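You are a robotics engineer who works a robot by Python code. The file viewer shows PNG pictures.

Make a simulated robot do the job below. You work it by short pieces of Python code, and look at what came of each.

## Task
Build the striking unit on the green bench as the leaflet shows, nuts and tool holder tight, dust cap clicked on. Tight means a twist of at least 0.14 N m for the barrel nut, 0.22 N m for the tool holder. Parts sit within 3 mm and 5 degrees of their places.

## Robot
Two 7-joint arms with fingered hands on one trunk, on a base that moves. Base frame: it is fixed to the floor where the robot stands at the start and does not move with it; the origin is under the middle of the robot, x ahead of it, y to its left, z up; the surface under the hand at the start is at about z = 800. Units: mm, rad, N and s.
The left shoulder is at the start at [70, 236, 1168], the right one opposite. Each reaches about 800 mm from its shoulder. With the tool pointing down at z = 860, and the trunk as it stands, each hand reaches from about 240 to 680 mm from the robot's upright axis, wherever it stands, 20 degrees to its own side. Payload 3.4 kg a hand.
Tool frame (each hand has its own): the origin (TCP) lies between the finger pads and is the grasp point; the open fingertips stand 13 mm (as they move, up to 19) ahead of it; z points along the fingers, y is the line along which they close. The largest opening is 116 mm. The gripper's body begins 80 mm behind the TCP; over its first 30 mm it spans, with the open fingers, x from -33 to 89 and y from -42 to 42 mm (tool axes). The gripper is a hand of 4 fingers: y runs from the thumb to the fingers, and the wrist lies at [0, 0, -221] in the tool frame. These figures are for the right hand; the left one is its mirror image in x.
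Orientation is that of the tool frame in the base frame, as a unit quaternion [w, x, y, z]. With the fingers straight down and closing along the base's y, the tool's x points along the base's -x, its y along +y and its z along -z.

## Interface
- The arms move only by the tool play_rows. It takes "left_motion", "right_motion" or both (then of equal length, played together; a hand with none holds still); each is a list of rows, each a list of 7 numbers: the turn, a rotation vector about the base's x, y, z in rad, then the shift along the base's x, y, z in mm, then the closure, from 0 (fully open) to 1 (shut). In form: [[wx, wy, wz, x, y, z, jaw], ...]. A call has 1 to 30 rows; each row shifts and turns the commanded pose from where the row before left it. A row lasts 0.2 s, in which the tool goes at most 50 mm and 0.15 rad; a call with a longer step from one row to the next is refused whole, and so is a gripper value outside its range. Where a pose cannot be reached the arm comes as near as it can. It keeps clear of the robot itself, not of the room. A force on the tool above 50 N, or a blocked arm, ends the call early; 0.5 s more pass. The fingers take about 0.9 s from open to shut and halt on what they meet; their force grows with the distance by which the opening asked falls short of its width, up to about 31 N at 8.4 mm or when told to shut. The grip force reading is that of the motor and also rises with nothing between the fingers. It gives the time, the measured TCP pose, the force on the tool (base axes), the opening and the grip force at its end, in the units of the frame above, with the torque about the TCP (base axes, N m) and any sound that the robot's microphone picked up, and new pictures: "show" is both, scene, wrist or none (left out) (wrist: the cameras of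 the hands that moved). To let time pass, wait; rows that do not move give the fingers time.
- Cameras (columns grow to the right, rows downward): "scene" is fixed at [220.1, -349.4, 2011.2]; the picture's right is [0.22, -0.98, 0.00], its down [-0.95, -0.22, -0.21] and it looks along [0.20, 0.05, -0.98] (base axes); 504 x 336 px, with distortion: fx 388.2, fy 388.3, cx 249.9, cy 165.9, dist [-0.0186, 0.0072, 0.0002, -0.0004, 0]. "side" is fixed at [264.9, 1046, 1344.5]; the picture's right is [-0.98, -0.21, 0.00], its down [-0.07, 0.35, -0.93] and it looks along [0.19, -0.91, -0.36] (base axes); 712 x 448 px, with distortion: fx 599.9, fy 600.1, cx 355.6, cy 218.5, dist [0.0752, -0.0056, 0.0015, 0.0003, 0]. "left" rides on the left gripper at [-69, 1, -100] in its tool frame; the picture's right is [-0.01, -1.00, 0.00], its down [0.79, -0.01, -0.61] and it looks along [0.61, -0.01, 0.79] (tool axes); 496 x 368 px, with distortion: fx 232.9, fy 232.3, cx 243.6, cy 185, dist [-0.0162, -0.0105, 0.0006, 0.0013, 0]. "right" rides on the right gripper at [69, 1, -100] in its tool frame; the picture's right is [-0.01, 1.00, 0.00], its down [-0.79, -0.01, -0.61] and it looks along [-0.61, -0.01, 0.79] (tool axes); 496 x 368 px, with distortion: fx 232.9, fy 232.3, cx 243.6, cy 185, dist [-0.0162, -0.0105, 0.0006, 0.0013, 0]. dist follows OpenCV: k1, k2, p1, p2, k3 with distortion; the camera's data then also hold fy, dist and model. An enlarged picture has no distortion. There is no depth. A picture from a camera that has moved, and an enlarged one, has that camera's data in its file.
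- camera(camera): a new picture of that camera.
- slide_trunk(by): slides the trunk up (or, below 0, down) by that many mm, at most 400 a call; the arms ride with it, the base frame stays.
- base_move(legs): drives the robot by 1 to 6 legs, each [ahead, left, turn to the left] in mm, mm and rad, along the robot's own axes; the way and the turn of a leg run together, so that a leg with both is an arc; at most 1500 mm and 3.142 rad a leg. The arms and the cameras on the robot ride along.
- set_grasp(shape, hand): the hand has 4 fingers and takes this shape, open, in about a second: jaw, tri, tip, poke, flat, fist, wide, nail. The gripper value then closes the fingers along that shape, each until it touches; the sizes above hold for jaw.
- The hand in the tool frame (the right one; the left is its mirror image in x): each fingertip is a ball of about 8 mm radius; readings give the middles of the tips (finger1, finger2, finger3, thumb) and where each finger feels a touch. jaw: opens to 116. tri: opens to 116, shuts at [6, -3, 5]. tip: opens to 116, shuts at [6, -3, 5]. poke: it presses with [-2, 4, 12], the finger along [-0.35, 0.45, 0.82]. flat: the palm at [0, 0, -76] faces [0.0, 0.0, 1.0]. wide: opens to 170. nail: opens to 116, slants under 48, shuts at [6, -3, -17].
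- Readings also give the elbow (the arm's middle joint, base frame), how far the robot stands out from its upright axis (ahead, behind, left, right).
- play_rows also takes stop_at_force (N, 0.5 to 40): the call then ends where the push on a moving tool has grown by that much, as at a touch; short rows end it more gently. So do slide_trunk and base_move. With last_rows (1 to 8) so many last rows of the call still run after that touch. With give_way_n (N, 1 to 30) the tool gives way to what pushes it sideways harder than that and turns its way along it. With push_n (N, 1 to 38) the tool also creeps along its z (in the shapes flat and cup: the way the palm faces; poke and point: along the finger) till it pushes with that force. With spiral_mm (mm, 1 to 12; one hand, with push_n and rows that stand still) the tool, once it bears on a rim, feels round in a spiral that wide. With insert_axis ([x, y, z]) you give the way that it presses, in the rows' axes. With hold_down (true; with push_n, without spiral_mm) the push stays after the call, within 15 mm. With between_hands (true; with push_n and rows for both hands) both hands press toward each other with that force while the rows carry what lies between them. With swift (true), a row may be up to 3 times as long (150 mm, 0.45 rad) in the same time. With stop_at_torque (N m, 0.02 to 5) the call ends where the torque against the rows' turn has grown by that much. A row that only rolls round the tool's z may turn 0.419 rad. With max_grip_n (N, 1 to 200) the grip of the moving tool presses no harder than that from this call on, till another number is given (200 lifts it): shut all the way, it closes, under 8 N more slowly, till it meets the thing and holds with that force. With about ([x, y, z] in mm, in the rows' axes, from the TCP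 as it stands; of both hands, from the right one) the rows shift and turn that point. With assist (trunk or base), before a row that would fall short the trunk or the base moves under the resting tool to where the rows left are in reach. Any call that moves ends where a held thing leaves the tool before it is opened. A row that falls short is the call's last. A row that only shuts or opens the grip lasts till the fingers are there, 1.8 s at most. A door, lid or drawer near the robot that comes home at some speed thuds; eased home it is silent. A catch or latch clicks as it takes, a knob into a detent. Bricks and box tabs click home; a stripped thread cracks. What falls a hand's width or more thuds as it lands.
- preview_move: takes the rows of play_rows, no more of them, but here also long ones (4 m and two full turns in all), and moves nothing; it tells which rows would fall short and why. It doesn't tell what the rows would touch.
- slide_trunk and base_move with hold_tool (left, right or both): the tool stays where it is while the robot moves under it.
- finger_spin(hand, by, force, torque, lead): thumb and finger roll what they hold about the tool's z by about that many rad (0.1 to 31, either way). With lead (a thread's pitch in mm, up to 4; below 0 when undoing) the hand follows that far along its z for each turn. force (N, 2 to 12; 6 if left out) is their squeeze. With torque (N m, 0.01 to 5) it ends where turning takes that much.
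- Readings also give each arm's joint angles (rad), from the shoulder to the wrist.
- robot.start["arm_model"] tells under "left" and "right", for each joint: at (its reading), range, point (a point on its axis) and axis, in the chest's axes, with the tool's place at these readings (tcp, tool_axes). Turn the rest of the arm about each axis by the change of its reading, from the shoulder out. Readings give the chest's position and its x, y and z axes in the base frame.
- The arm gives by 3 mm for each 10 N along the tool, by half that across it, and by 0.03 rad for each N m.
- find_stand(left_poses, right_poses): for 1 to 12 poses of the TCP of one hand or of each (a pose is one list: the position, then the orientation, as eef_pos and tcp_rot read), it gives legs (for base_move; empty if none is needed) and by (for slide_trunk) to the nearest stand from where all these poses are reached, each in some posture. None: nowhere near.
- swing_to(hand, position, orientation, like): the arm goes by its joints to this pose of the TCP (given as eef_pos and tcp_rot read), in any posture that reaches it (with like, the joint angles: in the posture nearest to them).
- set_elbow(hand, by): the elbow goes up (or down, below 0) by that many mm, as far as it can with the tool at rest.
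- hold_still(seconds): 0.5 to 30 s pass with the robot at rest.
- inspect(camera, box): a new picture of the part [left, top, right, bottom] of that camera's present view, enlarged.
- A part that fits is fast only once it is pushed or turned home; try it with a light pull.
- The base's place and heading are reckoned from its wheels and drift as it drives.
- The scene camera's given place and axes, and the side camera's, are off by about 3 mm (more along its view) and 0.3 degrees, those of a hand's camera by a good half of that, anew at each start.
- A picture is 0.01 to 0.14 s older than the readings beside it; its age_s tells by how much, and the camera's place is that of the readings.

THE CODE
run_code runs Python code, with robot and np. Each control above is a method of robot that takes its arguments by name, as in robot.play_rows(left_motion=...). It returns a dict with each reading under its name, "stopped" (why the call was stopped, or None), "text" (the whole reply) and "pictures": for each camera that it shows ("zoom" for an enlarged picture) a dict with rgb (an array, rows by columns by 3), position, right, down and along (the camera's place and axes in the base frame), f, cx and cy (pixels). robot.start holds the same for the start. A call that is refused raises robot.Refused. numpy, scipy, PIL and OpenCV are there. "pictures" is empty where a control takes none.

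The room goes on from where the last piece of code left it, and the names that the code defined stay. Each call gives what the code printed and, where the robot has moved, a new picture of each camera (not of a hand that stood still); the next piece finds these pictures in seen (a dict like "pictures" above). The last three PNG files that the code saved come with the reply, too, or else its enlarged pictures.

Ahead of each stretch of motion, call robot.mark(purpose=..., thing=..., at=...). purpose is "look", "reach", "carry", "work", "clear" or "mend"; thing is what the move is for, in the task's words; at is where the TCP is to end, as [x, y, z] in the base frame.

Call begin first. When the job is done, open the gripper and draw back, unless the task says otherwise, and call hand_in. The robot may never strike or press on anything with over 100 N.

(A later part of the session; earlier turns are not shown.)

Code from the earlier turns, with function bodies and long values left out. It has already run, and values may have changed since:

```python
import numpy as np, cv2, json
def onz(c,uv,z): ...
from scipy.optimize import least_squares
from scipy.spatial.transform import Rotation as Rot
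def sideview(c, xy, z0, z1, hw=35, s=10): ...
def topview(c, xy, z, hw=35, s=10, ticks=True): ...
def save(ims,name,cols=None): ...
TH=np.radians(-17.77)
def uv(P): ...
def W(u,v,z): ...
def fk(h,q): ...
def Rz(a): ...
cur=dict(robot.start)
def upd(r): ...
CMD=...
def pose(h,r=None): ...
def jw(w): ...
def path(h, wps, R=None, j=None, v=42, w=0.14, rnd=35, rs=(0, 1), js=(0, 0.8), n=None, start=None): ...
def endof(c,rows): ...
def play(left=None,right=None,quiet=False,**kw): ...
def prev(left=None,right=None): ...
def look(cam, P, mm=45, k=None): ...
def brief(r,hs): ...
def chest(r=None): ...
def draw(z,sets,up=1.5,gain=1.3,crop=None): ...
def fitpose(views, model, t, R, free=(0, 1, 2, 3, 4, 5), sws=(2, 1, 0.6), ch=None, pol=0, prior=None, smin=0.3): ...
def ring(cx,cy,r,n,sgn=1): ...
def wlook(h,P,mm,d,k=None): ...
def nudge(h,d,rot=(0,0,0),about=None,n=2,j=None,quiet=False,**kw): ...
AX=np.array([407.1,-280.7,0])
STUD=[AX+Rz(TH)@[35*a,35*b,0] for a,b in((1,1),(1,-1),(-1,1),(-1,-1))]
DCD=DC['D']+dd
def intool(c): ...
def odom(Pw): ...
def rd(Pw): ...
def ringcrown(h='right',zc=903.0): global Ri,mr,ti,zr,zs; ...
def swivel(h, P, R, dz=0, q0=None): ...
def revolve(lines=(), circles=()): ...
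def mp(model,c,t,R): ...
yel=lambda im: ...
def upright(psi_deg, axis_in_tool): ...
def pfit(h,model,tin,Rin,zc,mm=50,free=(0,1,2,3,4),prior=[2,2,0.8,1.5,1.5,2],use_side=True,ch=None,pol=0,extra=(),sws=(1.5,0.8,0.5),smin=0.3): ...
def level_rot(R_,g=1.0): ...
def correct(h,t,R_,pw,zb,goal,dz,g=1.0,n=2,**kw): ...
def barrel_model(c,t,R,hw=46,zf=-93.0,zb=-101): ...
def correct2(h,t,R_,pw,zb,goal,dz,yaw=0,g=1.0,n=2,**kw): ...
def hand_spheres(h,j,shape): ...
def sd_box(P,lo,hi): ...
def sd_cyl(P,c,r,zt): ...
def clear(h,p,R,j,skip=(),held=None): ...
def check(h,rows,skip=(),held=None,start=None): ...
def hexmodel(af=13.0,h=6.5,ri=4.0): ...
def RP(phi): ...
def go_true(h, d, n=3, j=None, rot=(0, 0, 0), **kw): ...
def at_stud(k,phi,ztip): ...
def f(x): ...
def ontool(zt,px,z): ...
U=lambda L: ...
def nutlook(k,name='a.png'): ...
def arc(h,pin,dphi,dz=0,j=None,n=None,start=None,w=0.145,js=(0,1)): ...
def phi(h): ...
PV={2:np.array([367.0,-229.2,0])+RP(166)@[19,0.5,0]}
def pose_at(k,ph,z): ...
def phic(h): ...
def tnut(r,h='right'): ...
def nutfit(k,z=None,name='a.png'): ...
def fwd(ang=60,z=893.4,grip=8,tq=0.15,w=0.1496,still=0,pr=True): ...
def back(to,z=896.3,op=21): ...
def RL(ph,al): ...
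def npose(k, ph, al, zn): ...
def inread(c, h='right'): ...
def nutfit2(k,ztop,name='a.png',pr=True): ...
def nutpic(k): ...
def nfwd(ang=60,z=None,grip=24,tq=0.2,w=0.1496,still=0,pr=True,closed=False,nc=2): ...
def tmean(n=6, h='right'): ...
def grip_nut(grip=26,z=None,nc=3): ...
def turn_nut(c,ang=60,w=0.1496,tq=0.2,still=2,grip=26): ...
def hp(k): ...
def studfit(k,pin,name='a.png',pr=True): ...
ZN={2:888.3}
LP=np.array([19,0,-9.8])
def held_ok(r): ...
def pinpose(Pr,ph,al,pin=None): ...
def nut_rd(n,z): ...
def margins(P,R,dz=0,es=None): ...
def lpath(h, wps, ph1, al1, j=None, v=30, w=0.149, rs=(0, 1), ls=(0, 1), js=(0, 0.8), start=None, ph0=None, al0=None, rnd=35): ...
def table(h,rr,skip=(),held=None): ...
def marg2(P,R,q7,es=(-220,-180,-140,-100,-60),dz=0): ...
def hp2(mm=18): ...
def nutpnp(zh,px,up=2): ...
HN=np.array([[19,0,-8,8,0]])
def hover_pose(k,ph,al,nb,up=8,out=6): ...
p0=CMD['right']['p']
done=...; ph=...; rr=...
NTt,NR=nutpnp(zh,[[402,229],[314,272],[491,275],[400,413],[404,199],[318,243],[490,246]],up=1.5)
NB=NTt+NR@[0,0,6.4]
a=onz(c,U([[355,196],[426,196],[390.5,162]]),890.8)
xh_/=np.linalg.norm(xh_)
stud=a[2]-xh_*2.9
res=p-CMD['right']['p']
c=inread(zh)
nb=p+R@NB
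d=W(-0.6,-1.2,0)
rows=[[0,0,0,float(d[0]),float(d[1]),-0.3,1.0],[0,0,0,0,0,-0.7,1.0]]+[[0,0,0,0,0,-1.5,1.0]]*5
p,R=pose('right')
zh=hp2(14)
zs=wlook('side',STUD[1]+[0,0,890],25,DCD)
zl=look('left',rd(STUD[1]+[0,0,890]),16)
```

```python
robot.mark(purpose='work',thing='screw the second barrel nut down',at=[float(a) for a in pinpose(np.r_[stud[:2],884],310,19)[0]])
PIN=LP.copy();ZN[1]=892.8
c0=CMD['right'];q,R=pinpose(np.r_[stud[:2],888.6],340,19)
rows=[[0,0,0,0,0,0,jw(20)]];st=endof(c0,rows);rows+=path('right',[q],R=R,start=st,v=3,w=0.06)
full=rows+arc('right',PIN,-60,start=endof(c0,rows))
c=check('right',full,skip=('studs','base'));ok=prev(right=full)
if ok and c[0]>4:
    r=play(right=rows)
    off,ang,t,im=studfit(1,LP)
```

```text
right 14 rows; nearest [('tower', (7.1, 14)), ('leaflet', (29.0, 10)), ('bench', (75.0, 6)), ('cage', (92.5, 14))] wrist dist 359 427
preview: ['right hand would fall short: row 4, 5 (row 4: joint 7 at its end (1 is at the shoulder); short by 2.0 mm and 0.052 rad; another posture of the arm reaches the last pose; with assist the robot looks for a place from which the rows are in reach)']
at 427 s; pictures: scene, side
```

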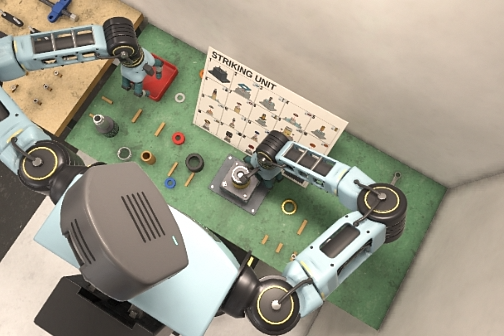

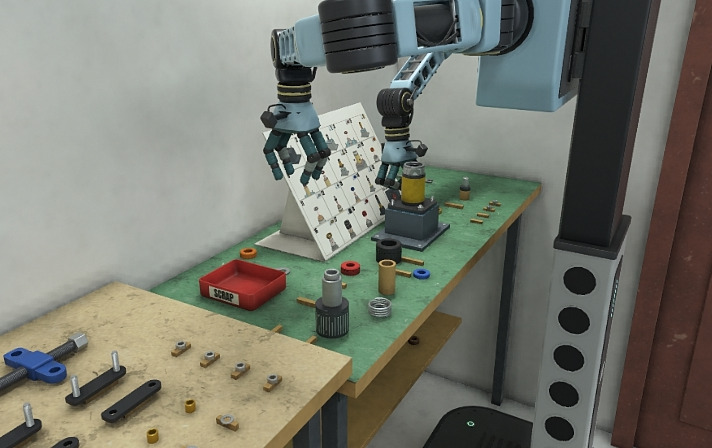

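```python
r=play(right=[[0,0,0,0,0,0,jw(20)]],quiet=True)
r=upd(robot.set_elbow(hand='right',by=-130));brief(r,['right'])
c0=CMD['right'];rows=path('right',[q],R=R,v=3,w=0.06)
full=rows+arc('right',PIN,-60,start=endof(c0,rows));full+=arc('right',PIN,60,start=endof(c0,full))
ok=prev(right=full)
if ok:
    r=play(right=rows)
    off,ang,t,im=studfit(1,LP)
```

```text
right hand out of reach, approached as far as the arm can: row 1
right t 429.0 p [ 440.2 -336.3  879.8] d_cmd [-0.02  3.22  0.01] yaw -37.78 tilt [-6.15  4.64] F [0.7, 0.0, 0.1] T [-0.01, 0.01, 0.01] w 20.4 g 0.1
   tips [[19.5, 17.8, -18.5], [-18.6, 17.8, -18.1], [-18.8, -18.3, -16.9], [18.8, -17.6, -18.7]] touch None q [1.162, 0.578, -1.778, 1.862, -1.904, 1.258, -3.005] elb uv [ 478.06 -475.59 1198.7 ]
preview: ['right hand would fall short: row 4 (row 4: joint 7 at its end (1 is at the shoulder); short by 2.0 mm and 0.052 rad; another posture of the arm reaches the last pose; with assist the robot looks for a place from which the rows are in reach)']
at 429 s; pictures: scene, right, side
```

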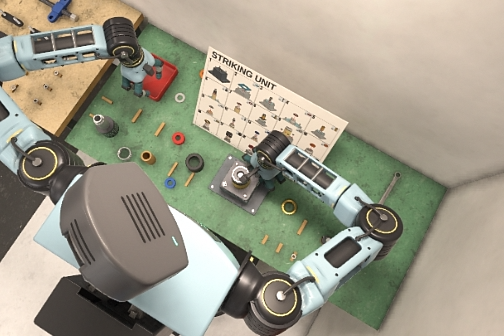

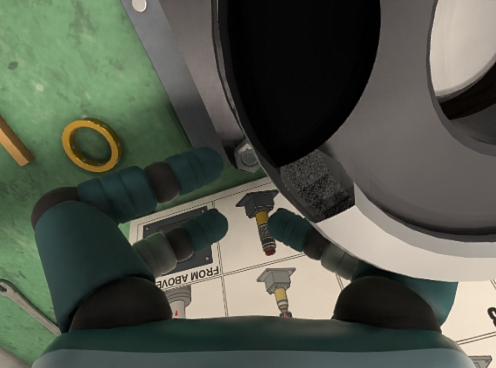

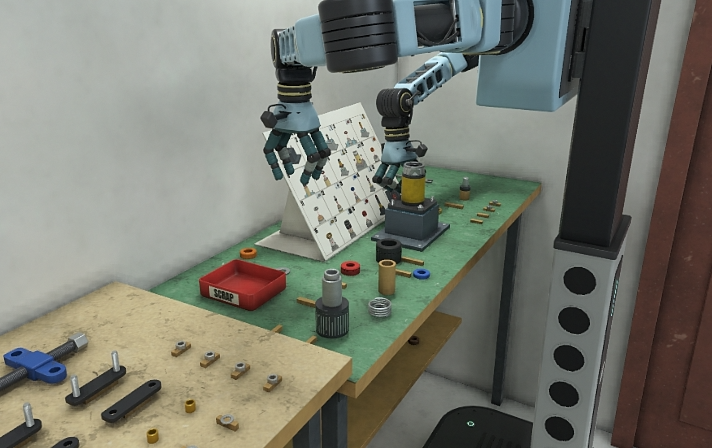

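```python
c0=CMD['right'];print(phic('right'),c0['p'],pose('right')[0])
for PH0 in(337,336,335,334):
    q,R=pinpose(np.r_[stud[:2],888.6],PH0,19)
    rows=path('right',[q],R=R,v=3,w=0.06)
    full=rows+arc('right',PIN,-60,start=endof(c0,rows),w=0.1496);full+=arc('right',PIN,60,start=endof(c0,full),w=0.1496)
    c=check('right',full,skip=('studs','base'));ok=prev(right=full)
    if ok: break
PH0-=1
q,R=pinpose(np.r_[stud[:2],888.6],PH0,19);rows=path('right',[q],R=R,v=3,w=0.06)
print(PH0)
if ok and c[0]>3.5:
    robot.mark(purpose='work',thing='screw the second barrel nut down',at=[float(a) for a in q])
    r=play(right=rows)
    off,ang,t,im=studfit(1,LP)
```

```text
339.99999999999994 [ 440.22 -339.52  879.79] [ 440.2 -336.3  879.8]
right 19 rows; nearest [('tower', (5.8, 12)), ('leaflet', (29.0, 8)), ('bench', (75.0, 5)), ('cage', (92.4, 11))] wrist dist 356 424
preview: ['right hand would fall short: row 3, 4 (row 3: joint 7 at its end (1 is at the shoulder); short by 2.0 mm and 0.052 rad; another posture of the arm reaches the last pose; with assist the robot looks for a place from which the rows are in reach)']
right 19 rows; nearest [('tower', (5.3, 12)), ('leaflet', (29.0, 8)), ('bench', (75.0, 5)), ('cage', (92.5, 13))] wrist dist 355 424
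preview: ['right hand would fall short: row 4 (row 4: joint 7 at its end (1 is at the shoulder); short by 2.0 mm and 0.052 rad; another posture of the arm reaches the last pose; with assist the robot looks for a place from which the rows are in reach)']
right 19 rows; nearest [('tower', (4.9, 12)), ('leaflet', (29.0, 8)), ('bench', (75.0, 5)), ('cage', (92.5, 13))] wrist dist 354 423
preview: ['right hand would fall short: row 3, 4 (row 3: joint 7 at its end (1 is at the shoulder); short by 2.0 mm and 0.052 rad; another posture of the arm reaches the last pose; with assist the robot looks for a place from which the rows are in reach)']
right 19 rows; nearest [('tower', (4.4, 12)), ('leaflet', (29.1, 17)), ('bench', (75.0, 5)), ('cage', (92.5, 14))] wrist dist 353 422
preview: ['right hand would fall short: row 3, 4 (row 3: joint 7 at its end (1 is at the shoulder); short by 2.0 mm and 0.052 rad; another posture of the arm reaches the last pose; with assist the robot looks for a place from which the rows are in reach)']
333
at 429 s; pictures: scene, side
```

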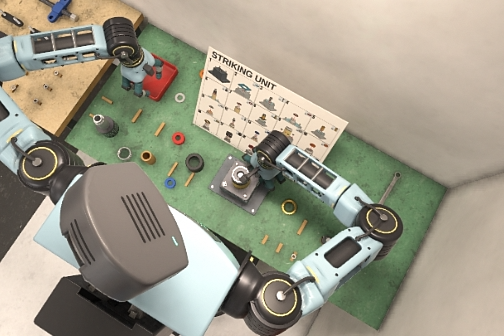

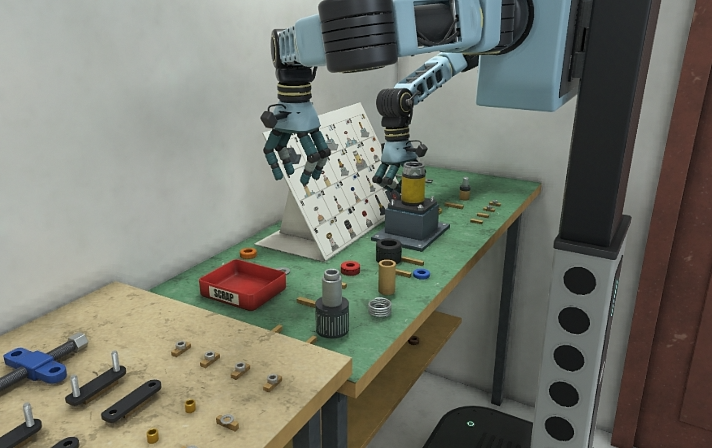

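```python
qc=np.array(cur['right_joint angles']);cp,cR=chest()
def q7free(P,R,e):
    Pc=cR.T@(np.array(P)-cp);Rc=cR.T@R
    def f(q):
        p,Rq,pts,_=fk('right',q);return np.r_[(p-Pc)*10,Rot.from_matrix(Rq@Rc.T).as_rotvec()*3000,(cR@pts[3]+cp)[2]-e]
    return least_squares(f,qc).x
for ph,al in((340,7.5),(340,19),(335,19),(335,14),(330,19)):
    print(ph,al,[(e,np.round(q7free(*pinpose(np.r_[stud[:2],886],ph,al),e)[[2,6]],2).tolist()) for e in(1120,1160,1200,1240,1280,1320)])
```

```text
340 7.5 [(1120, [-1.28, -3.18]), (1160, [-1.54, -3.09]), (1200, [-1.79, -3.02]), (1240, [-2.02, -2.97]), (1280, [-2.23, -2.94]), (1320, [-2.43, -2.95])]
340 19 [(1120, [-1.23, -3.32]), (1160, [-1.52, -3.26]), (1200, [-1.79, -3.24]), (1240, [-2.04, -3.24]), (1280, [-2.28, -3.29]), (1320, [-2.52, -3.43])]
335 19 [(1120, [-1.22, -3.24]), (1160, [-1.51, -3.19]), (1200, [-1.78, -3.16]), (1240, [-2.04, -3.16]), (1280, [-2.28, -3.21]), (1320, [-2.51, -3.35])]
335 14 [(1120, [-1.24, -3.18]), (1160, [-1.52, -3.11]), (1200, [-1.78, -3.06]), (1240, [-2.03, -3.04]), (1280, [-2.25, -3.05]), (1320, [-2.47, -3.12])]
330 19 [(1120, [-1.21, -3.17]), (1160, [-1.5, -3.11]), (1200, [-1.78, -3.08]), (1240, [-2.04, -3.08]), (1280, [-2.28, -3.12]), (1320, [-2.51, -3.26])]
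at 429 s; pictures: none, as the robot has not moved
```

```python
c0=CMD['right'];PH0=330;AL=14
q,R=pinpose(np.r_[stud[:2],888.6],PH0,AL)
rows=path('right',[q],R=R,v=3,w=0.08)
full=rows+arc('right',PIN,-52,start=endof(c0,rows),w=0.1496);full+=arc('right',PIN,52,start=endof(c0,full),w=0.1496)
c=check('right',full,skip=('studs','base'));ok=prev(right=full)
if ok and c[0]>3.5:
    robot.mark(purpose='work',thing='screw the second barrel nut down',at=[float(a) for a in q])
    r=play(right=rows)
    off,ang,t,im=studfit(1,LP)
```

```text
right 18 rows; nearest [('tower', (5.2, 11)), ('leaflet', (32.1, 7)), ('bench', (78.4, 18)), ('cage', (94.7, 10))] wrist dist 356 405
preview: ['every row is in reach']
right t 430.5 p [ 438.3 -336.2  874. ] d_cmd [-1.16  1.66 -0.49] yaw -47.80 tilt [-9.43  9.89] F [-0.6, 0.7, 0.4] T [-0.03, 0.01, -0.05] w 20.4 g 0.0
   tips [[19.5, 17.8, -18.5], [-18.6, 17.8, -18.1], [-18.8, -18.3, -16.9], [18.8, -17.6, -18.7]] touch None q [1.117, 0.604, -1.731, 1.806, -1.801, 1.222, -2.957] elb uv [ 467.69 -483.22 1194.9 ]
stud-pinch uv [ 1.46 -2.25] stud-PV [0.03 1.07] nut ang 24.4 {'n': 35, 'med': 0.93, 'inl': 0.54} {'n': 30, 'med': 1.77, 'inl': 0.17} pin z 890.4
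at 430 s; pictures: scene, right, side, a.png
```

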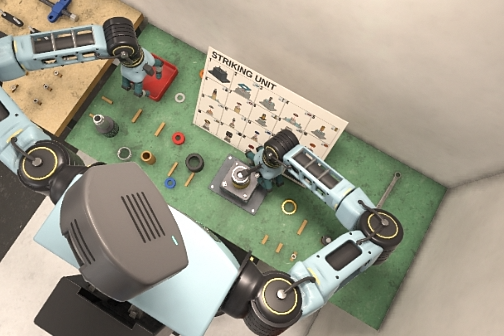

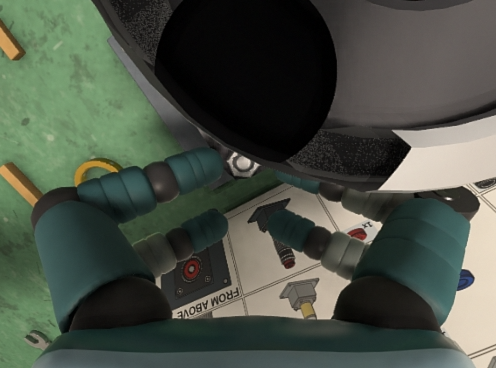

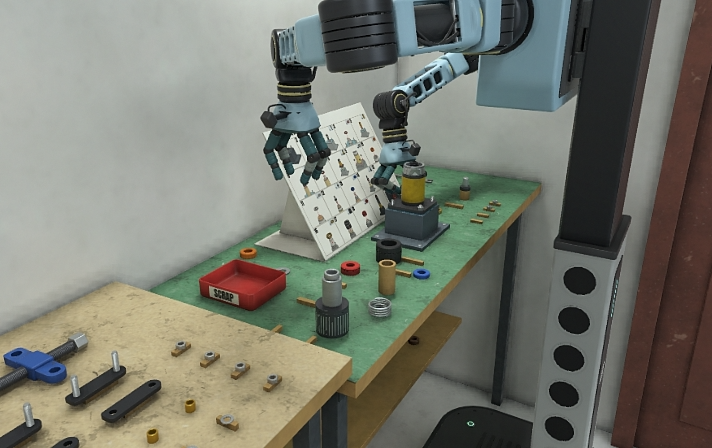

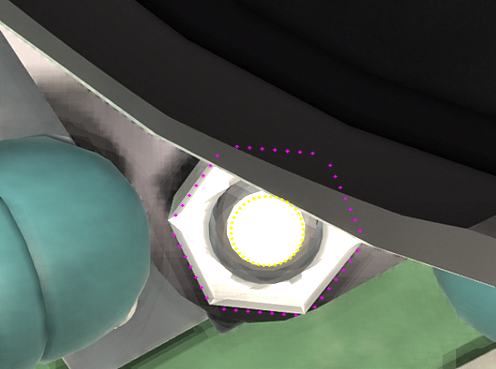

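```python
ST={}
def setup(k,sr,ph0,ang,al,zb=884.9): ST.update(k=k,sr=np.array(sr,float),ph0=ph0,ang=ang,al=al,zb=zb,turned=0.0,sag=-0.7)
def cpin(): return CMD['right']['p']+CMD['right']['R']@PIN
def rpin(): p,R=pose('right');return p+R@PIN
def pinz(h=3.0): return max(ST['zb']-ST['turned']*1.25/360,880.4)+h
def s_grip(grip=9,h=3.0,nc=2,off=None):
    e=(ST['sr']-rpin()) if off is None else off;c=np.r_[0.75*e[:2],pinz(h)-ST['sag']-cpin()[2]]
    return play(right=[[0,0,0]+[float(a) for a in c]+[jw(13)]]+[[0,0,0,0,0,0,1.0]]*nc,max_grip_n=grip,quiet=True)
def s_turn(ang=None,w=0.1496,tq=0.15,still=0,dz=0,centre=True):
    ang=ST['ang'] if ang is None else ang
    rows=arc('right',PIN,-ang,w=w,dz=dz);n=min(3,len(rows));c=(ST['sr']-cpin())[:2]*centre
    for i in range(n): rows[i][3]+=float(c[0]/n);rows[i][4]+=float(c[1]/n)
    ph=phi('right');r=play(right=rows+[[0,0,0,0,0,0,1.0]]*still,quiet=True,stop_at_torque=tq)
    if r['stopped']: CMD['right']['R']=Rz(np.radians((phi('right')-phic('right')+180)%360-180))@CMD['right']['R'];CMD['right']['p']=pose('right')[0].copy()
    ST['turned']+=(ph-phi('right')+180)%360-180;tp=r['right_fingertips']
    print('t',r['clock'],'sum %.0f'%ST['turned'],'pin',np.round(uv(rpin()-ST['sr'])[:2],1),'h %.1f'%(rpin()[2]-pinz(0)),'F',r['right_wrist_force'],'Tn %.3f'%tnut(r),'g',r['right_grasp_force'],'gap %.1f'%(tp[0][1]-tp[3][1]),'tz',tp[0][2],tp[3][2],r['stopped'] or '',[l for l in r['text'].split('\n') if 'sound' in l or 'heard' in l] or '')
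    return r
def s_back(to=None,op=20,up=0.8):
    to=ST['ph0'] if to is None else to;ang=(to-phic('right')+180)%360-180
    rows=[[0,0,0,0,0,float(pinz(3.0)+up-ST['sag']-cpin()[2]),jw(op)]];rows+=arc('right',PIN,ang,start=endof(CMD['right'],rows),w=0.1496)
    c=(ST['sr']-cpin())[:2]
    for i in range(1,len(rows)): rows[i][3]+=float(c[0]/(len(rows)-1));rows[i][4]+=float(c[1]/(len(rows)-1))
    r=play(right=rows,quiet=True);F=np.linalg.norm(r['right_wrist_force'])
    if r['stopped'] or F>3 or 'out of reach' in r['text']: print('back',r['stopped'],r['right_wrist_force'],[l for l in r['text'].split('\n') if 'reach' in l]);return None
    ST['sag']=0.7*ST['sag']+0.3*(rpin()-cpin())[2]
    return r
def npic(s=9):
    zh=look('right',np.r_[ST['sr'][:2],888],14);return topview(inread(zh),ST['sr'][:2],pinz(6.4),hw=11,s=s,ticks=False)
def run(n,grip=9,off=None):
    ims=[]
    for i in range(n):
        s_grip(grip,off=off if i==0 else None);r=s_turn()
        if r['stopped'] or abs(r['right_wrist_force'][2])>9 or tnut(r)>0.11: ims.append(npic());break
        ok=s_back();ims.append(npic())
        if not ok: break
    return ims
setup(1,PV[1]+W(0.05,1.3,0),330,52,14)
zl0=look('left',rd(STUD[1]+[0,0,888]),12)['rgb']
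ims=[npic()]+run(5,off=off)
zl=look('left',rd(STUD[1]+[0,0,888]),12)['rgb']
save(ims+[zl0[100:300,170:370],zl[100:300,170:370]],'a.png',8)
```

```text
t 434.1 sum 52 pin [1.  0.2] h 4.5 F [1.3, -2.4, 3.5] Tn 0.027 g 8.8 gap 19.9 tz -17.2 -17.8  
t 441.8 sum 104 pin [-0.1  1.3] h 5.0 F [1.6, -0.5, 3.4] Tn -0.023 g 9.7 gap 20.3 tz -17.7 -17.9  
t 449.2 sum 156 pin [0.6 0.6] h 5.1 F [1.5, -2.9, 3.9] Tn -0.029 g 8.6 gap 20.1 tz -18.4 -18.3  
t 456.6 sum 207 pin [0.7 1.2] h 6.4 F [3.2, -1.9, 3.8] Tn -0.034 g 9.0 gap 20.0 tz -18.0 -17.5  
t 464.0 sum 259 pin [ 1. -0.] h 5.3 F [1.3, -3.6, 3.8] Tn 0.031 g 8.8 gap 21.2 tz -17.8 -17.4
at 467 s; pictures: scene, side, a.png
```

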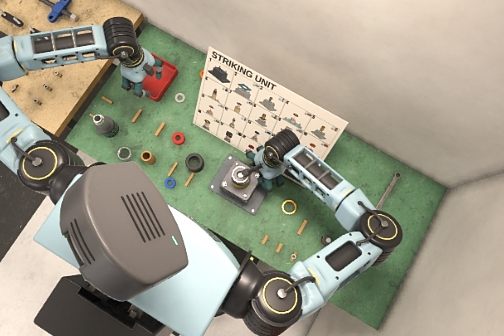

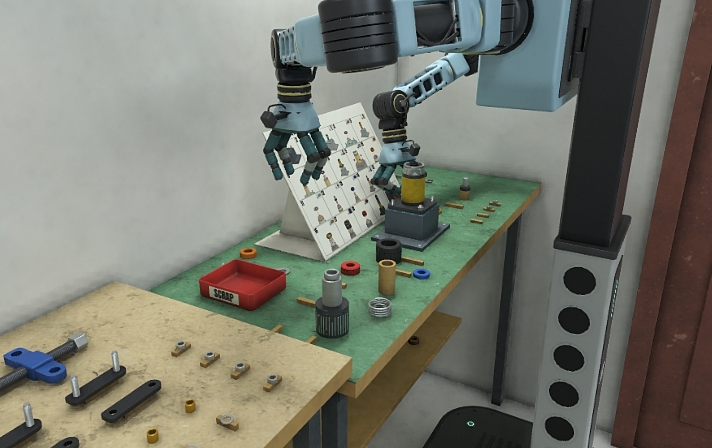

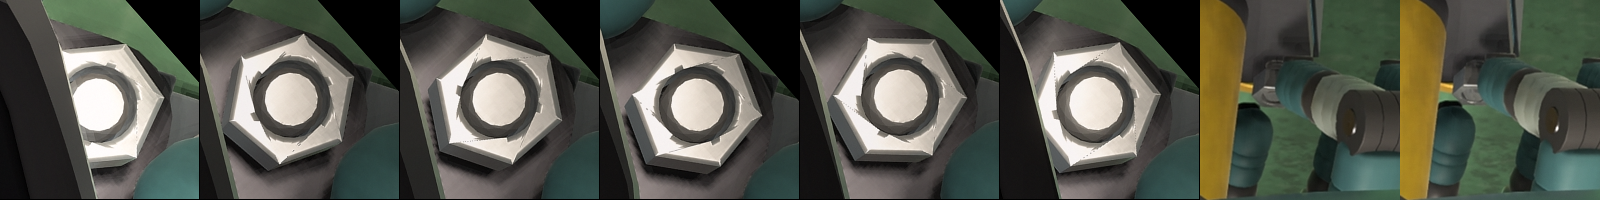

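```python
a=cv2.resize(zl0[150:230,205:295],None,fx=8,fy=8,interpolation=cv2.INTER_CUBIC);b=cv2.resize(zl[150:230,205:295],None,fx=8,fy=8,interpolation=cv2.INTER_CUBIC)
save([np.clip(a*1.8,0,255).astype(np.uint8),np.clip(b*1.8,0,255).astype(np.uint8),npic(26)],'a.png',2)
```

```text
at 467 s; pictures: a.png
```

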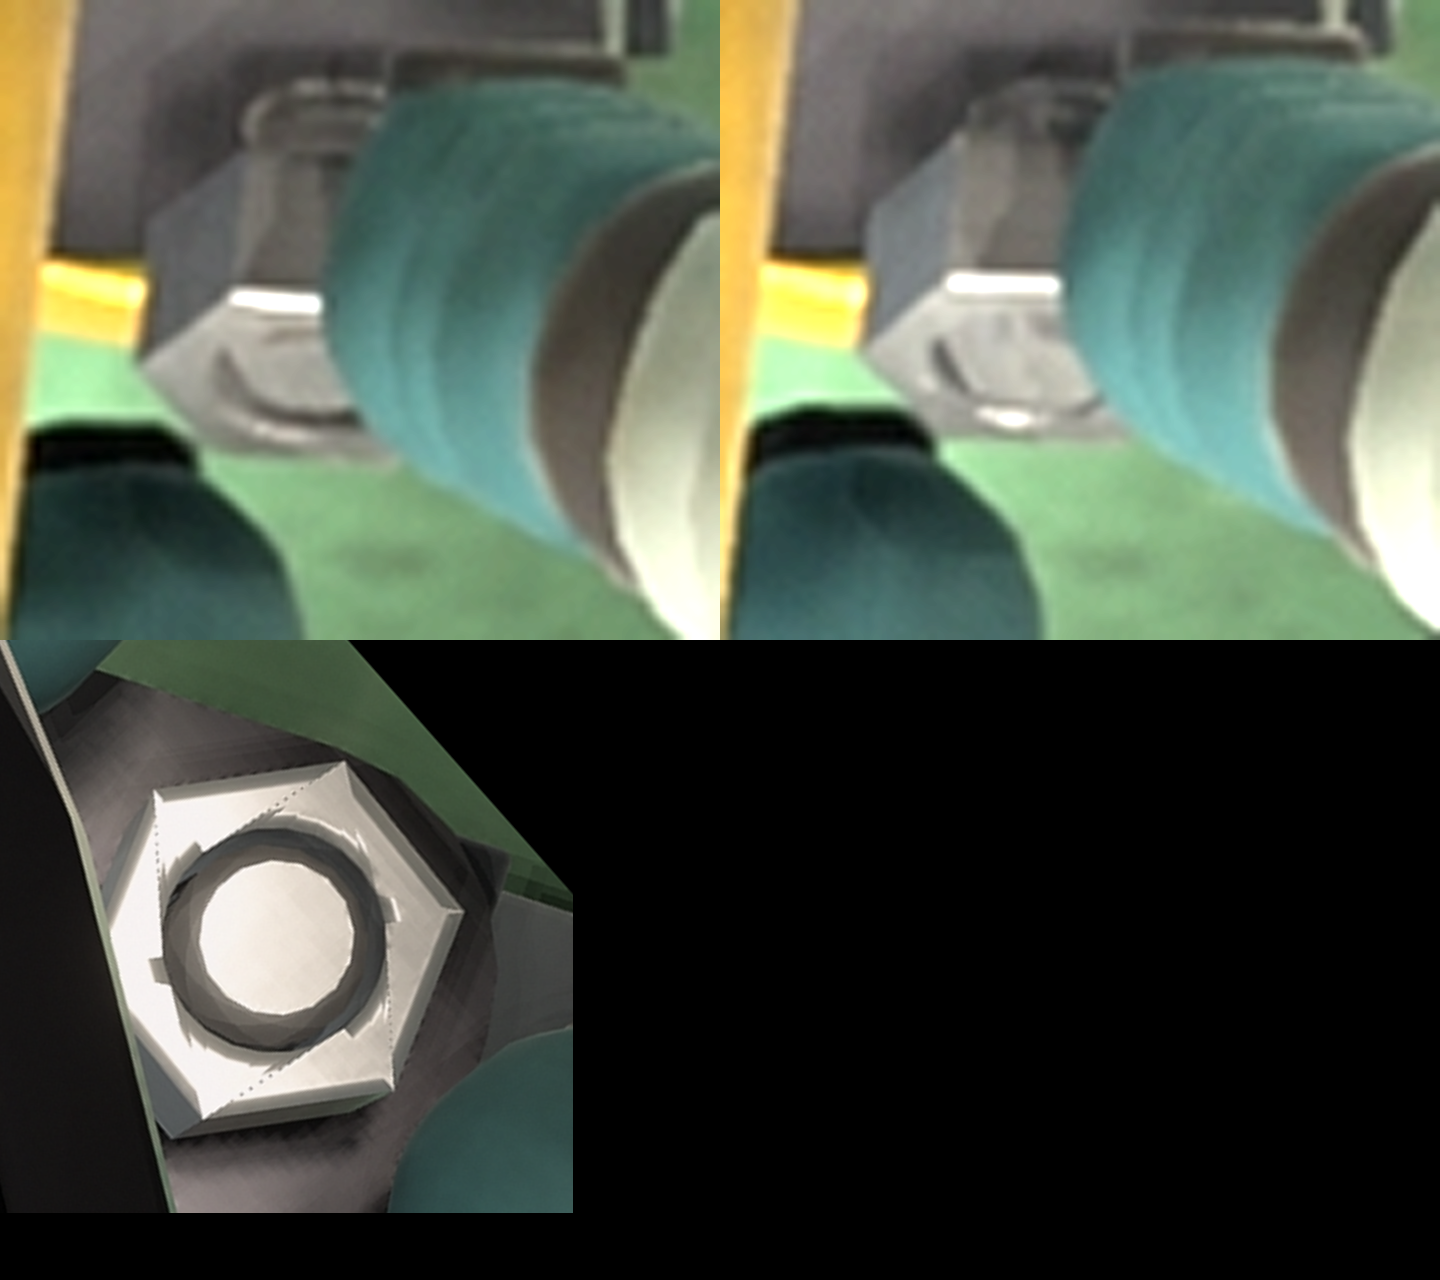

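```python
ST['zb']=885.3;ST['turned']=240
ims=run(16)
save(ims,'a.png',8)
```

```text
t 471.0 sum 292 pin [1.7 0.1] h 4.6 F [2.4, -4.7, 2.9] Tn -0.009 g 9.1 gap 21.1 tz -18.0 -17.7  
t 478.6 sum 344 pin [2.2 0.7] h 4.2 F [4.0, -0.7, 3.7] Tn 0.035 g 9.5 gap 19.1 tz -17.7 -19.4  
t 486.5 sum 396 pin [-0.1  0.5] h 4.9 F [1.2, -1.9, 3.8] Tn -0.026 g 8.8 gap 19.4 tz -18.0 -16.9  
t 493.5 sum 447 pin [-0.3  1.7] h 4.3 F [3.1, -1.5, 2.3] Tn 0.023 g 9.7 gap 19.4 tz -18.3 -18.4  
t 500.6 sum 499 pin [ 1.8 -0.2] h 4.7 F [5.0, -2.7, 2.3] Tn 0.006 g 8.6 gap 20.7 tz -18.2 -18.9  
t 507.7 sum 551 pin [-0.   2.4] h 5.4 F [3.0, 0.5, 3.7] Tn -0.004 g 9.0 gap 20.2 tz -17.7 -17.6  
t 515.2 sum 603 pin [0.1 0.6] h 2.8 F [0.3, 0.5, 3.9] Tn 0.013 g 9.0 gap 18.8 tz -18.8 -18.8  
t 521.7 sum 654 pin [-0.8 -0.5] h 3.2 F [1.1, -0.8, 3.3] Tn -0.000 g 9.1 gap 20.5 tz -19.7 -17.7  
t 528.4 sum 706 pin [1.4 1.3] h 3.6 F [-0.3, -1.9, 3.6] Tn 0.021 g 8.8 gap 19.2 tz -18.5 -17.8  
t 535.0 sum 758 pin [-0.6  0.8] h 4.1 F [-0.5, -0.8, 3.4] Tn 0.004 g 9.1 gap 20.5 tz -17.7 -18.0  
t 541.5 sum 810 pin [0.7 0.5] h 4.4 F [2.9, -0.3, 4.3] Tn 0.027 g 8.7 gap 21.8 tz -18.0 -18.0  
t 549.4 sum 861 pin [1.2 2.2] h 5.0 F [4.5, -0.5, 3.4] Tn 0.012 g 8.9 gap 20.2 tz -17.7 -18.9  
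t 556.4 sum 914 pin [0.5 2.3] h 4.2 F [1.3, -1.4, 4.0] Tn 0.015 g 9.0 gap 20.9 tz -17.7 -18.0  
t 564.2 sum 966 pin [0.3 2.6] h 5.0 F [2.4, 2.5, 4.0] Tn -0.019 g 9.2 gap 20.6 tz -17.5 -19.0  
t 571.7 sum 1018 pin [0.1 2. ] h 5.3 F [3.3, 1.1, 6.7] Tn 0.019 g 9.2 gap 18.1 tz -18.1 -18.5  
t 579.0 sum 1069 pin [0.5 1.6] h 4.5 F [2.3, -1.2, 5.1] Tn -0.010 g 4.8 gap 22.2 tz -18.7 -19.4
at 583 s; pictures: scene, right, side, a.png
```

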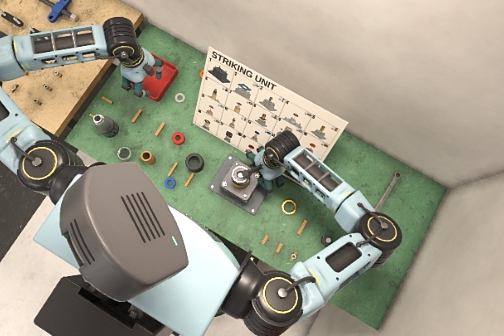

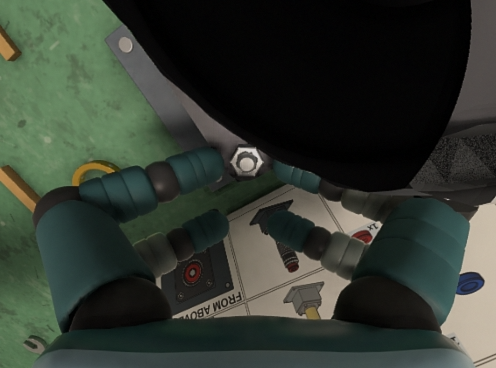

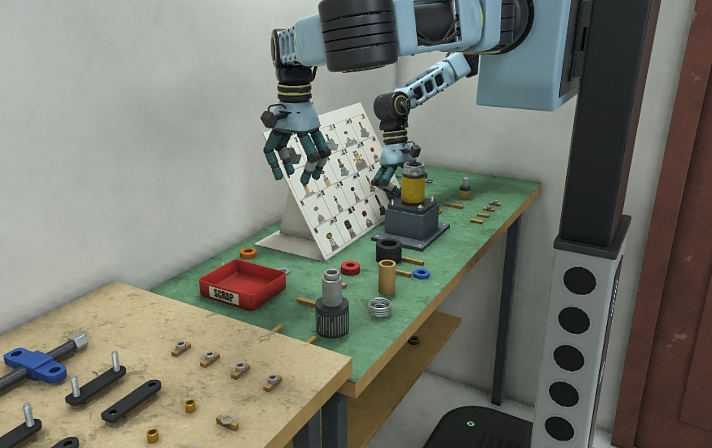

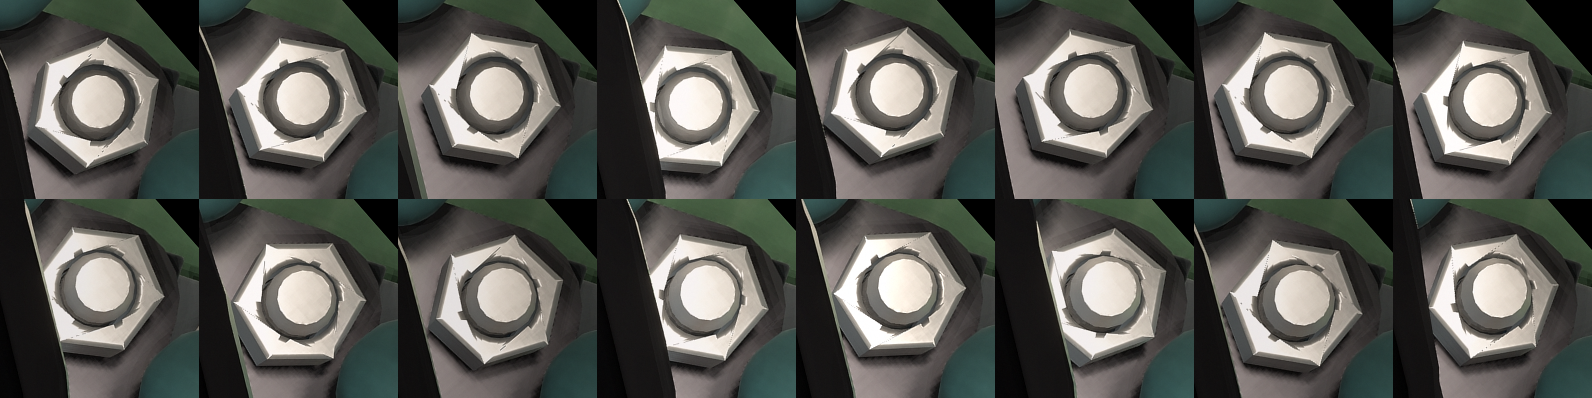

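```python
ST['turned']=940
ims=run(8)
zl=look('left',rd(STUD[1]+[0,0,888]),12)['rgb']
b=np.clip(cv2.resize(zl[150:230,205:295],None,fx=5,fy=5,interpolation=cv2.INTER_CUBIC)*1.8,0,255).astype(np.uint8)
save(ims,'a.png',8);save([b],'b.png')
```

```text
t 586.7 sum 992 pin [0.8 1. ] h 4.2 F [3.7, -0.4, 4.1] Tn 0.049 g 9.1 gap 20.6 tz -17.8 -18.1  
t 594.1 sum 1044 pin [-0.4  2.2] h 5.1 F [3.8, 1.3, 3.3] Tn 0.056 g 9.2 gap 18.4 tz -17.8 -19.2  
t 602.0 sum 1096 pin [0.8 0.9] h 4.6 F [3.3, -2.2, 4.1] Tn 0.038 g 9.2 gap 19.3 tz -17.5 -18.2  
t 609.4 sum 1147 pin [0.  1.1] h 4.5 F [2.6, -0.4, 3.6] Tn 0.032 g 8.7 gap 19.9 tz -19.0 -18.2  
t 616.7 sum 1199 pin [ 1.1 -0.8] h 3.5 F [2.4, -0.9, 2.8] Tn 0.010 g 8.7 gap 21.3 tz -17.8 -18.0  
t 624.2 sum 1251 pin [0.6 0.9] h 3.8 F [2.2, 0.5, 4.0] Tn 0.003 g 8.5 gap 17.7 tz -18.9 -18.9  
t 631.7 sum 1303 pin [ 1.1 -0.1] h 4.8 F [2.2, -1.8, 3.7] Tn -0.020 g 8.6 gap 18.9 tz -17.9 -18.2  
t 639.1 sum 1355 pin [1.2 2. ] h 6.0 F [1.9, -2.1, 1.6] Tn 0.036 g 9.3 gap 20.8 tz -17.6 -17.9
at 642 s; pictures: scene, side, a.png, b.png
```

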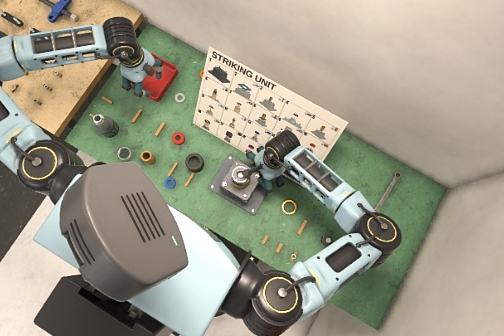

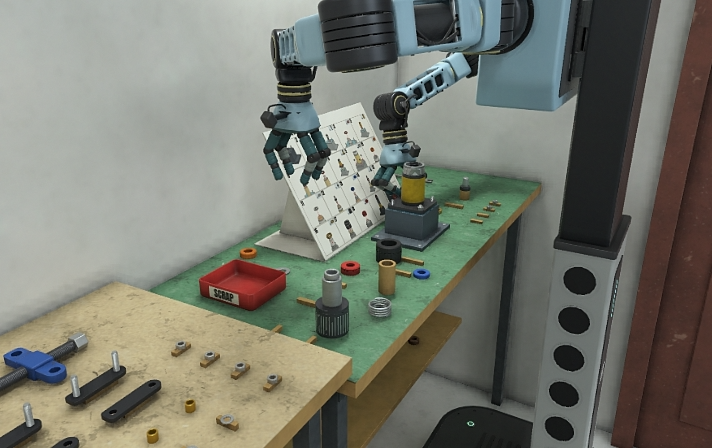

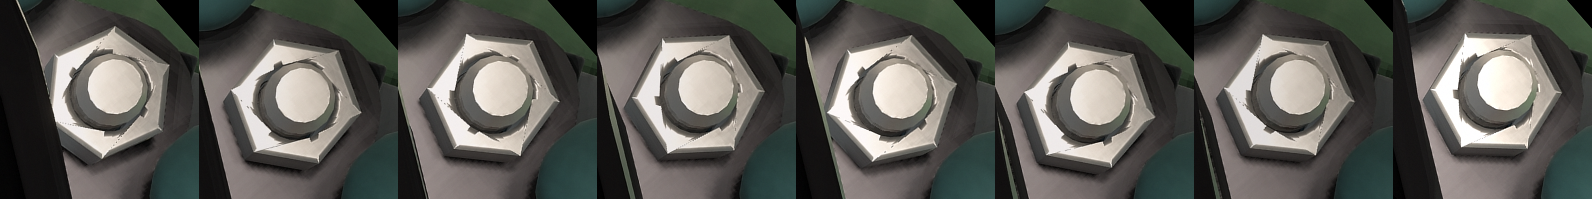

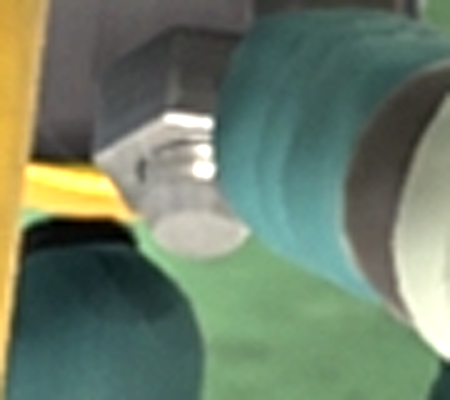

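```python
p,R=pose('right');pc=p+odom(p)+R@[71,0,-98.5];print(uv(pc-AX),rpin())
zs=wlook('side',pc,25,DCD)
save([np.clip(sideview(zs,pc[:2],955,1015,hw=40,s=12)*1.6,0,255).astype(np.uint8)],'a.png')
```

```text
[ 10.45 -18.66 985.12] [ 428.76 -326.25  884.08]
at 642 s; pictures: a.png
```

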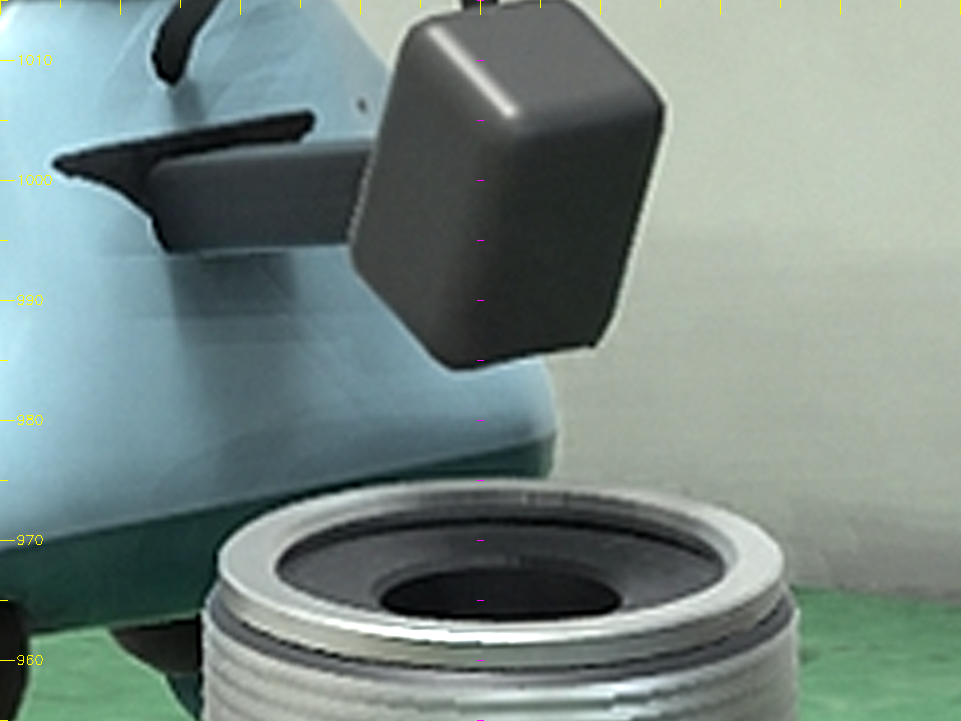

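```python
ST['turned']=1600
def firm(h=2.2,press=3.2,grip=24,off=None):
    r=s_grip(4,h=h,nc=3,off=off);tp=r['right_fingertips'];print('light: h %.1f'%(rpin()[2]-880.4),'gap %.1f'%(tp[0][1]-tp[3][1]),r['right_wrist_force'],r['right_grasp_force'])
    R=pose('right')[1];d=np.array([0,0,-press])+0.3*R[:,2]*[1,1,0]*press
    play(right=[[0,0,0]+[float(a) for a in d/2]+[1.0]]*2,quiet=True)
    r=play(right=[[0,0,0,0,0,0,1.0]]*3,max_grip_n=grip,quiet=True);tp=r['right_fingertips']
    print('firm: h %.1f'%(rpin()[2]-880.4),'gap %.1f'%(tp[0][1]-tp[3][1]),r['right_wrist_force'],r['right_grasp_force'],'Tn %.3f'%tnut(r),r.get('right_touch'))
    return r
def hp(k=None): return cv2.resize(look('right',np.r_[ST['sr'][:2],888],20)['rgb'],None,fx=1.2,fy=1.2)[100:400,150:480]
def tighten(end,goal=0.24,step=9):
    ims=[hp()];last=0;first=True
    while (phic('right')-end+180)%360-180>2:
        a=min(step if last<0.13 else 6,(phic('right')-end+180)%360-180)
        r=s_turn(a,w=0.055,tq=0.35,still=2,centre=first);first=False;ims.append(hp());last=tnut(r)
        if r['stopped'] or last>goal or not held_ok(r): break
    return ims,r
off,ang,t,im=studfit(1,LP,name=None)
r=firm()
if held_ok(r):
    ims,r=tighten(278);save(ims,'a.png',5)
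```

```text
stud-pinch uv [ 0.83 -0.62] stud-PV [1.2  1.15] nut ang 27.0 {'n': 28, 'med': 1.1, 'inl': 0.5} {'n': 16, 'med': 3.51, 'inl': 0.19} pin z 886.4
light: h 4.3 gap 21.0 [-1.0, 1.2, 3.5] 3.0
firm: h 3.0 gap 21.5 [-1.8, -0.1, 10.1] 5.2 Tn 0.017 [[15.7, 6.9, -12.2], None, None, [18.3, -6.8, -12.6]]
t 646.1 sum 1608 pin [-0.1  0.9] h 3.1 F [-2.1, 0.6, 11.2] Tn 0.007 g 5.1 gap 21.0 tz -19.1 -19.8  
t 647.3 sum 1618 pin [-1.   1.1] h 3.2 F [-1.3, 1.2, 9.5] Tn -0.021 g 4.7 gap 21.0 tz -19.1 -19.8  
t 648.5 sum 1627 pin [-0.8  1.7] h 3.1 F [-1.8, -1.0, 8.5] Tn -0.012 g 5.2 gap 21.0 tz -19.1 -19.8  
t 649.6 sum 1635 pin [0.7 1.2] h 3.0 F [0.1, -0.5, 10.7] Tn 0.021 g 5.0 gap 21.0 tz -19.1 -19.8  
t 650.8 sum 1645 pin [0.7 1.4] h 1.8 F [-0.6, -0.2, 9.2] Tn 0.001 g 5.0 gap 21.0 tz -19.1 -19.8  
t 652.1 sum 1652 pin [-0.2  1.2] h 3.3 F [0.1, -0.7, 11.2] Tn 0.013 g 4.8 gap 22.4 tz -20.3 -19.8
at 652 s; pictures: scene, right, side, a.png
```

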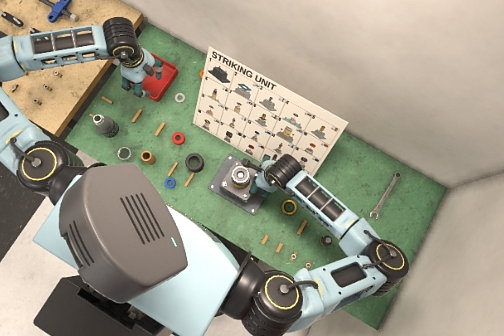

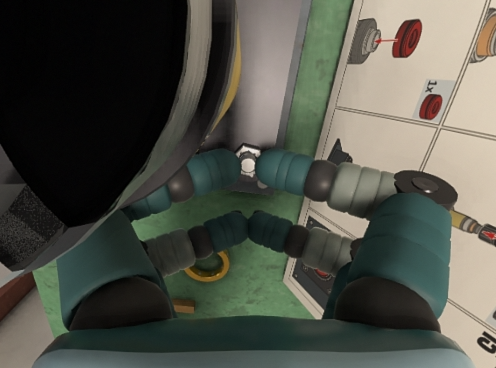

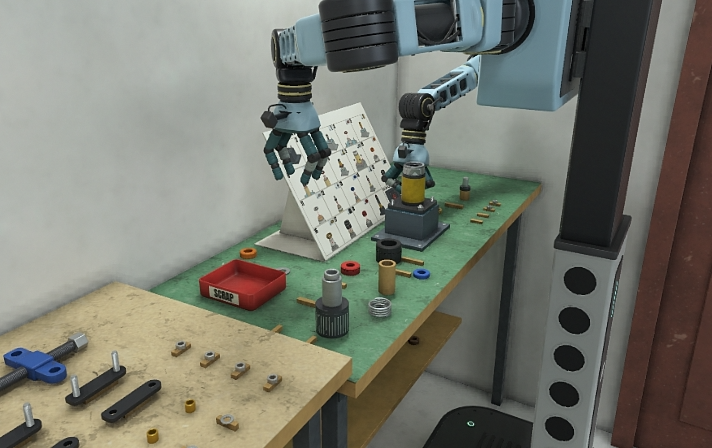

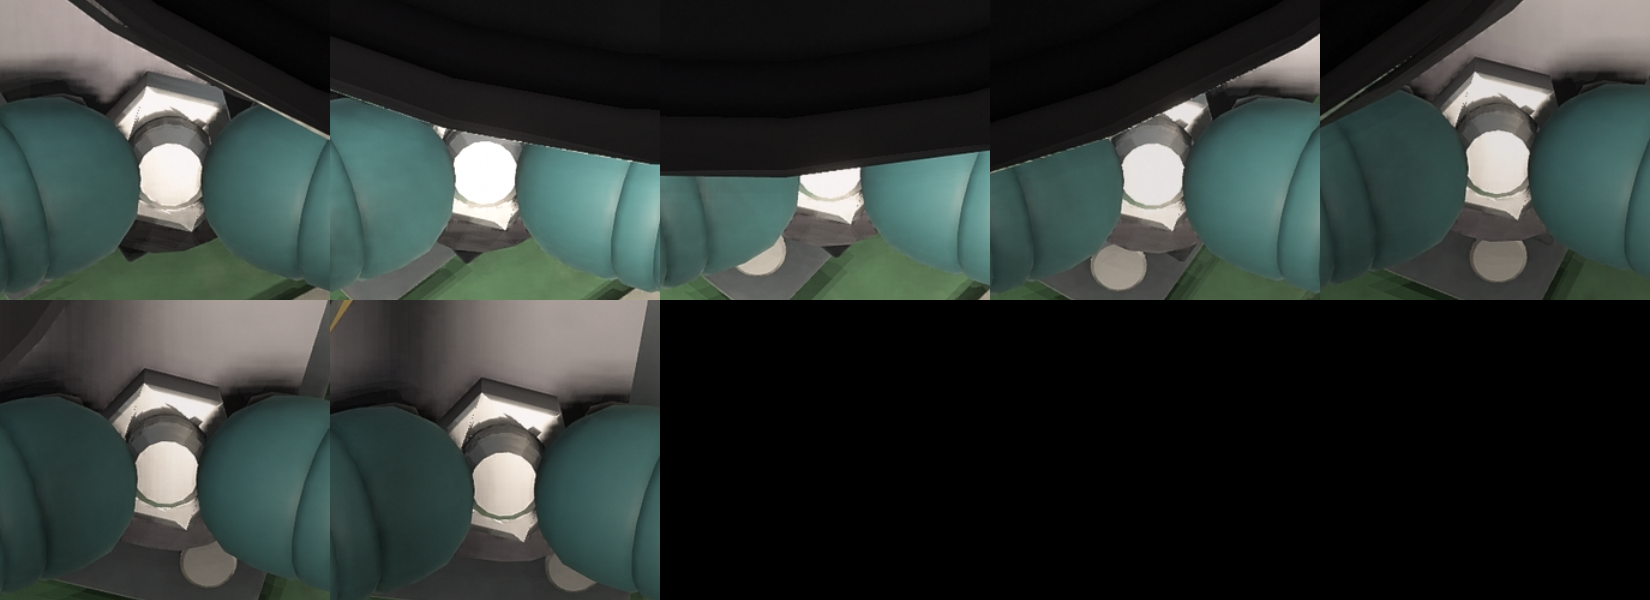

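```python
def hexang(zt=None):
    # heading at which the nails face the nut's flats, from the outline in a top view
    zh=look('right',np.r_[ST['sr'][:2],888],14);c=inread(zh);k=ST['k'];best=None
    mdl=lambda c,t,R: ring(0,0,2.9,40,1)
    for dx in(-1.5,0,1.5):
        for dy in(-1.5,0,1.5):
            t,_,info=fitpose([c],mdl,np.r_[ST['sr'][:2]+[dx,dy],890.9],np.eye(3),free=(0,1),sws=(1.0,0.5,0.3))
            if best is None or info['inl']*info['n']>best[1]['inl']*best[1]['n']: best=(t,info)
    t=best[0];s=14;im=topview(c,t[:2],(zt or pinz(6.4)),hw=11,s=s,ticks=False);g=cv2.GaussianBlur(im.astype(np.float32).mean(2),(0,0),1.2)
    gx,gy=cv2.Sobel(g,cv2.CV_32F,1,0),cv2.Sobel(g,cv2.CV_32F,0,1);yy,xx=np.mgrid[:g.shape[0],:g.shape[1]];rr_=np.hypot(xx-11*s,yy-11*s)/s
    m=(rr_>5.8)&(rr_<7.8);w=np.hypot(gx,gy)[m];a=np.arctan2(-gx[m],-gy[m]);z=(np.minimum(w,np.percentile(w,95))**2*np.exp(6j*a)).sum()
    nrm=np.degrees(np.angle(z))/6-np.degrees(TH)      # flat's normal in the bench frame
    ph=(nrm+90)%60;off=t-rpin();off[2]=0
    print('flats at phi %.1f (mod 60), hand %.1f -> %.1f'%(ph,phi('right'),(ph-phi('right')+30)%60-30),'q %.2f'%(abs(z)/(np.minimum(w,np.percentile(w,95))**2).sum()),'stud-pinch',uv(off)[:2],'stud-sr',uv(t-ST['sr'])[:2],best[1])
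    return ph,off,im
s_back();ph,off,im0=hexang()
s_grip(9);r=s_turn()
r=play(right=[[0,0,0,0,0,0.8,jw(20)]],quiet=True);ph,off,im1=hexang();save([im0,im1],'a.png')
```

```text
flats at phi 52.9 (mod 60), hand 329.4 -> 23.5 q 0.73 stud-pinch [-0.6  -0.49] stud-sr [-1.14  0.59] {'n': 40, 'med': 0.14, 'inl': 1.0}
t 658.0 sum 1703 pin [-0.6  0.2] h 4.8 F [2.2, -1.3, 2.4] Tn 0.058 g 9.3 gap 21.0 tz -17.6 -18.3  
flats at phi 2.2 (mod 60), hand 277.9 -> 24.4 q 0.68 stud-pinch [ 1.33 -0.51] stud-sr [0.48 0.45] {'n': 40, 'med': 0.37, 'inl': 1.0}
at 660 s; pictures: scene, right, side, a.png
```

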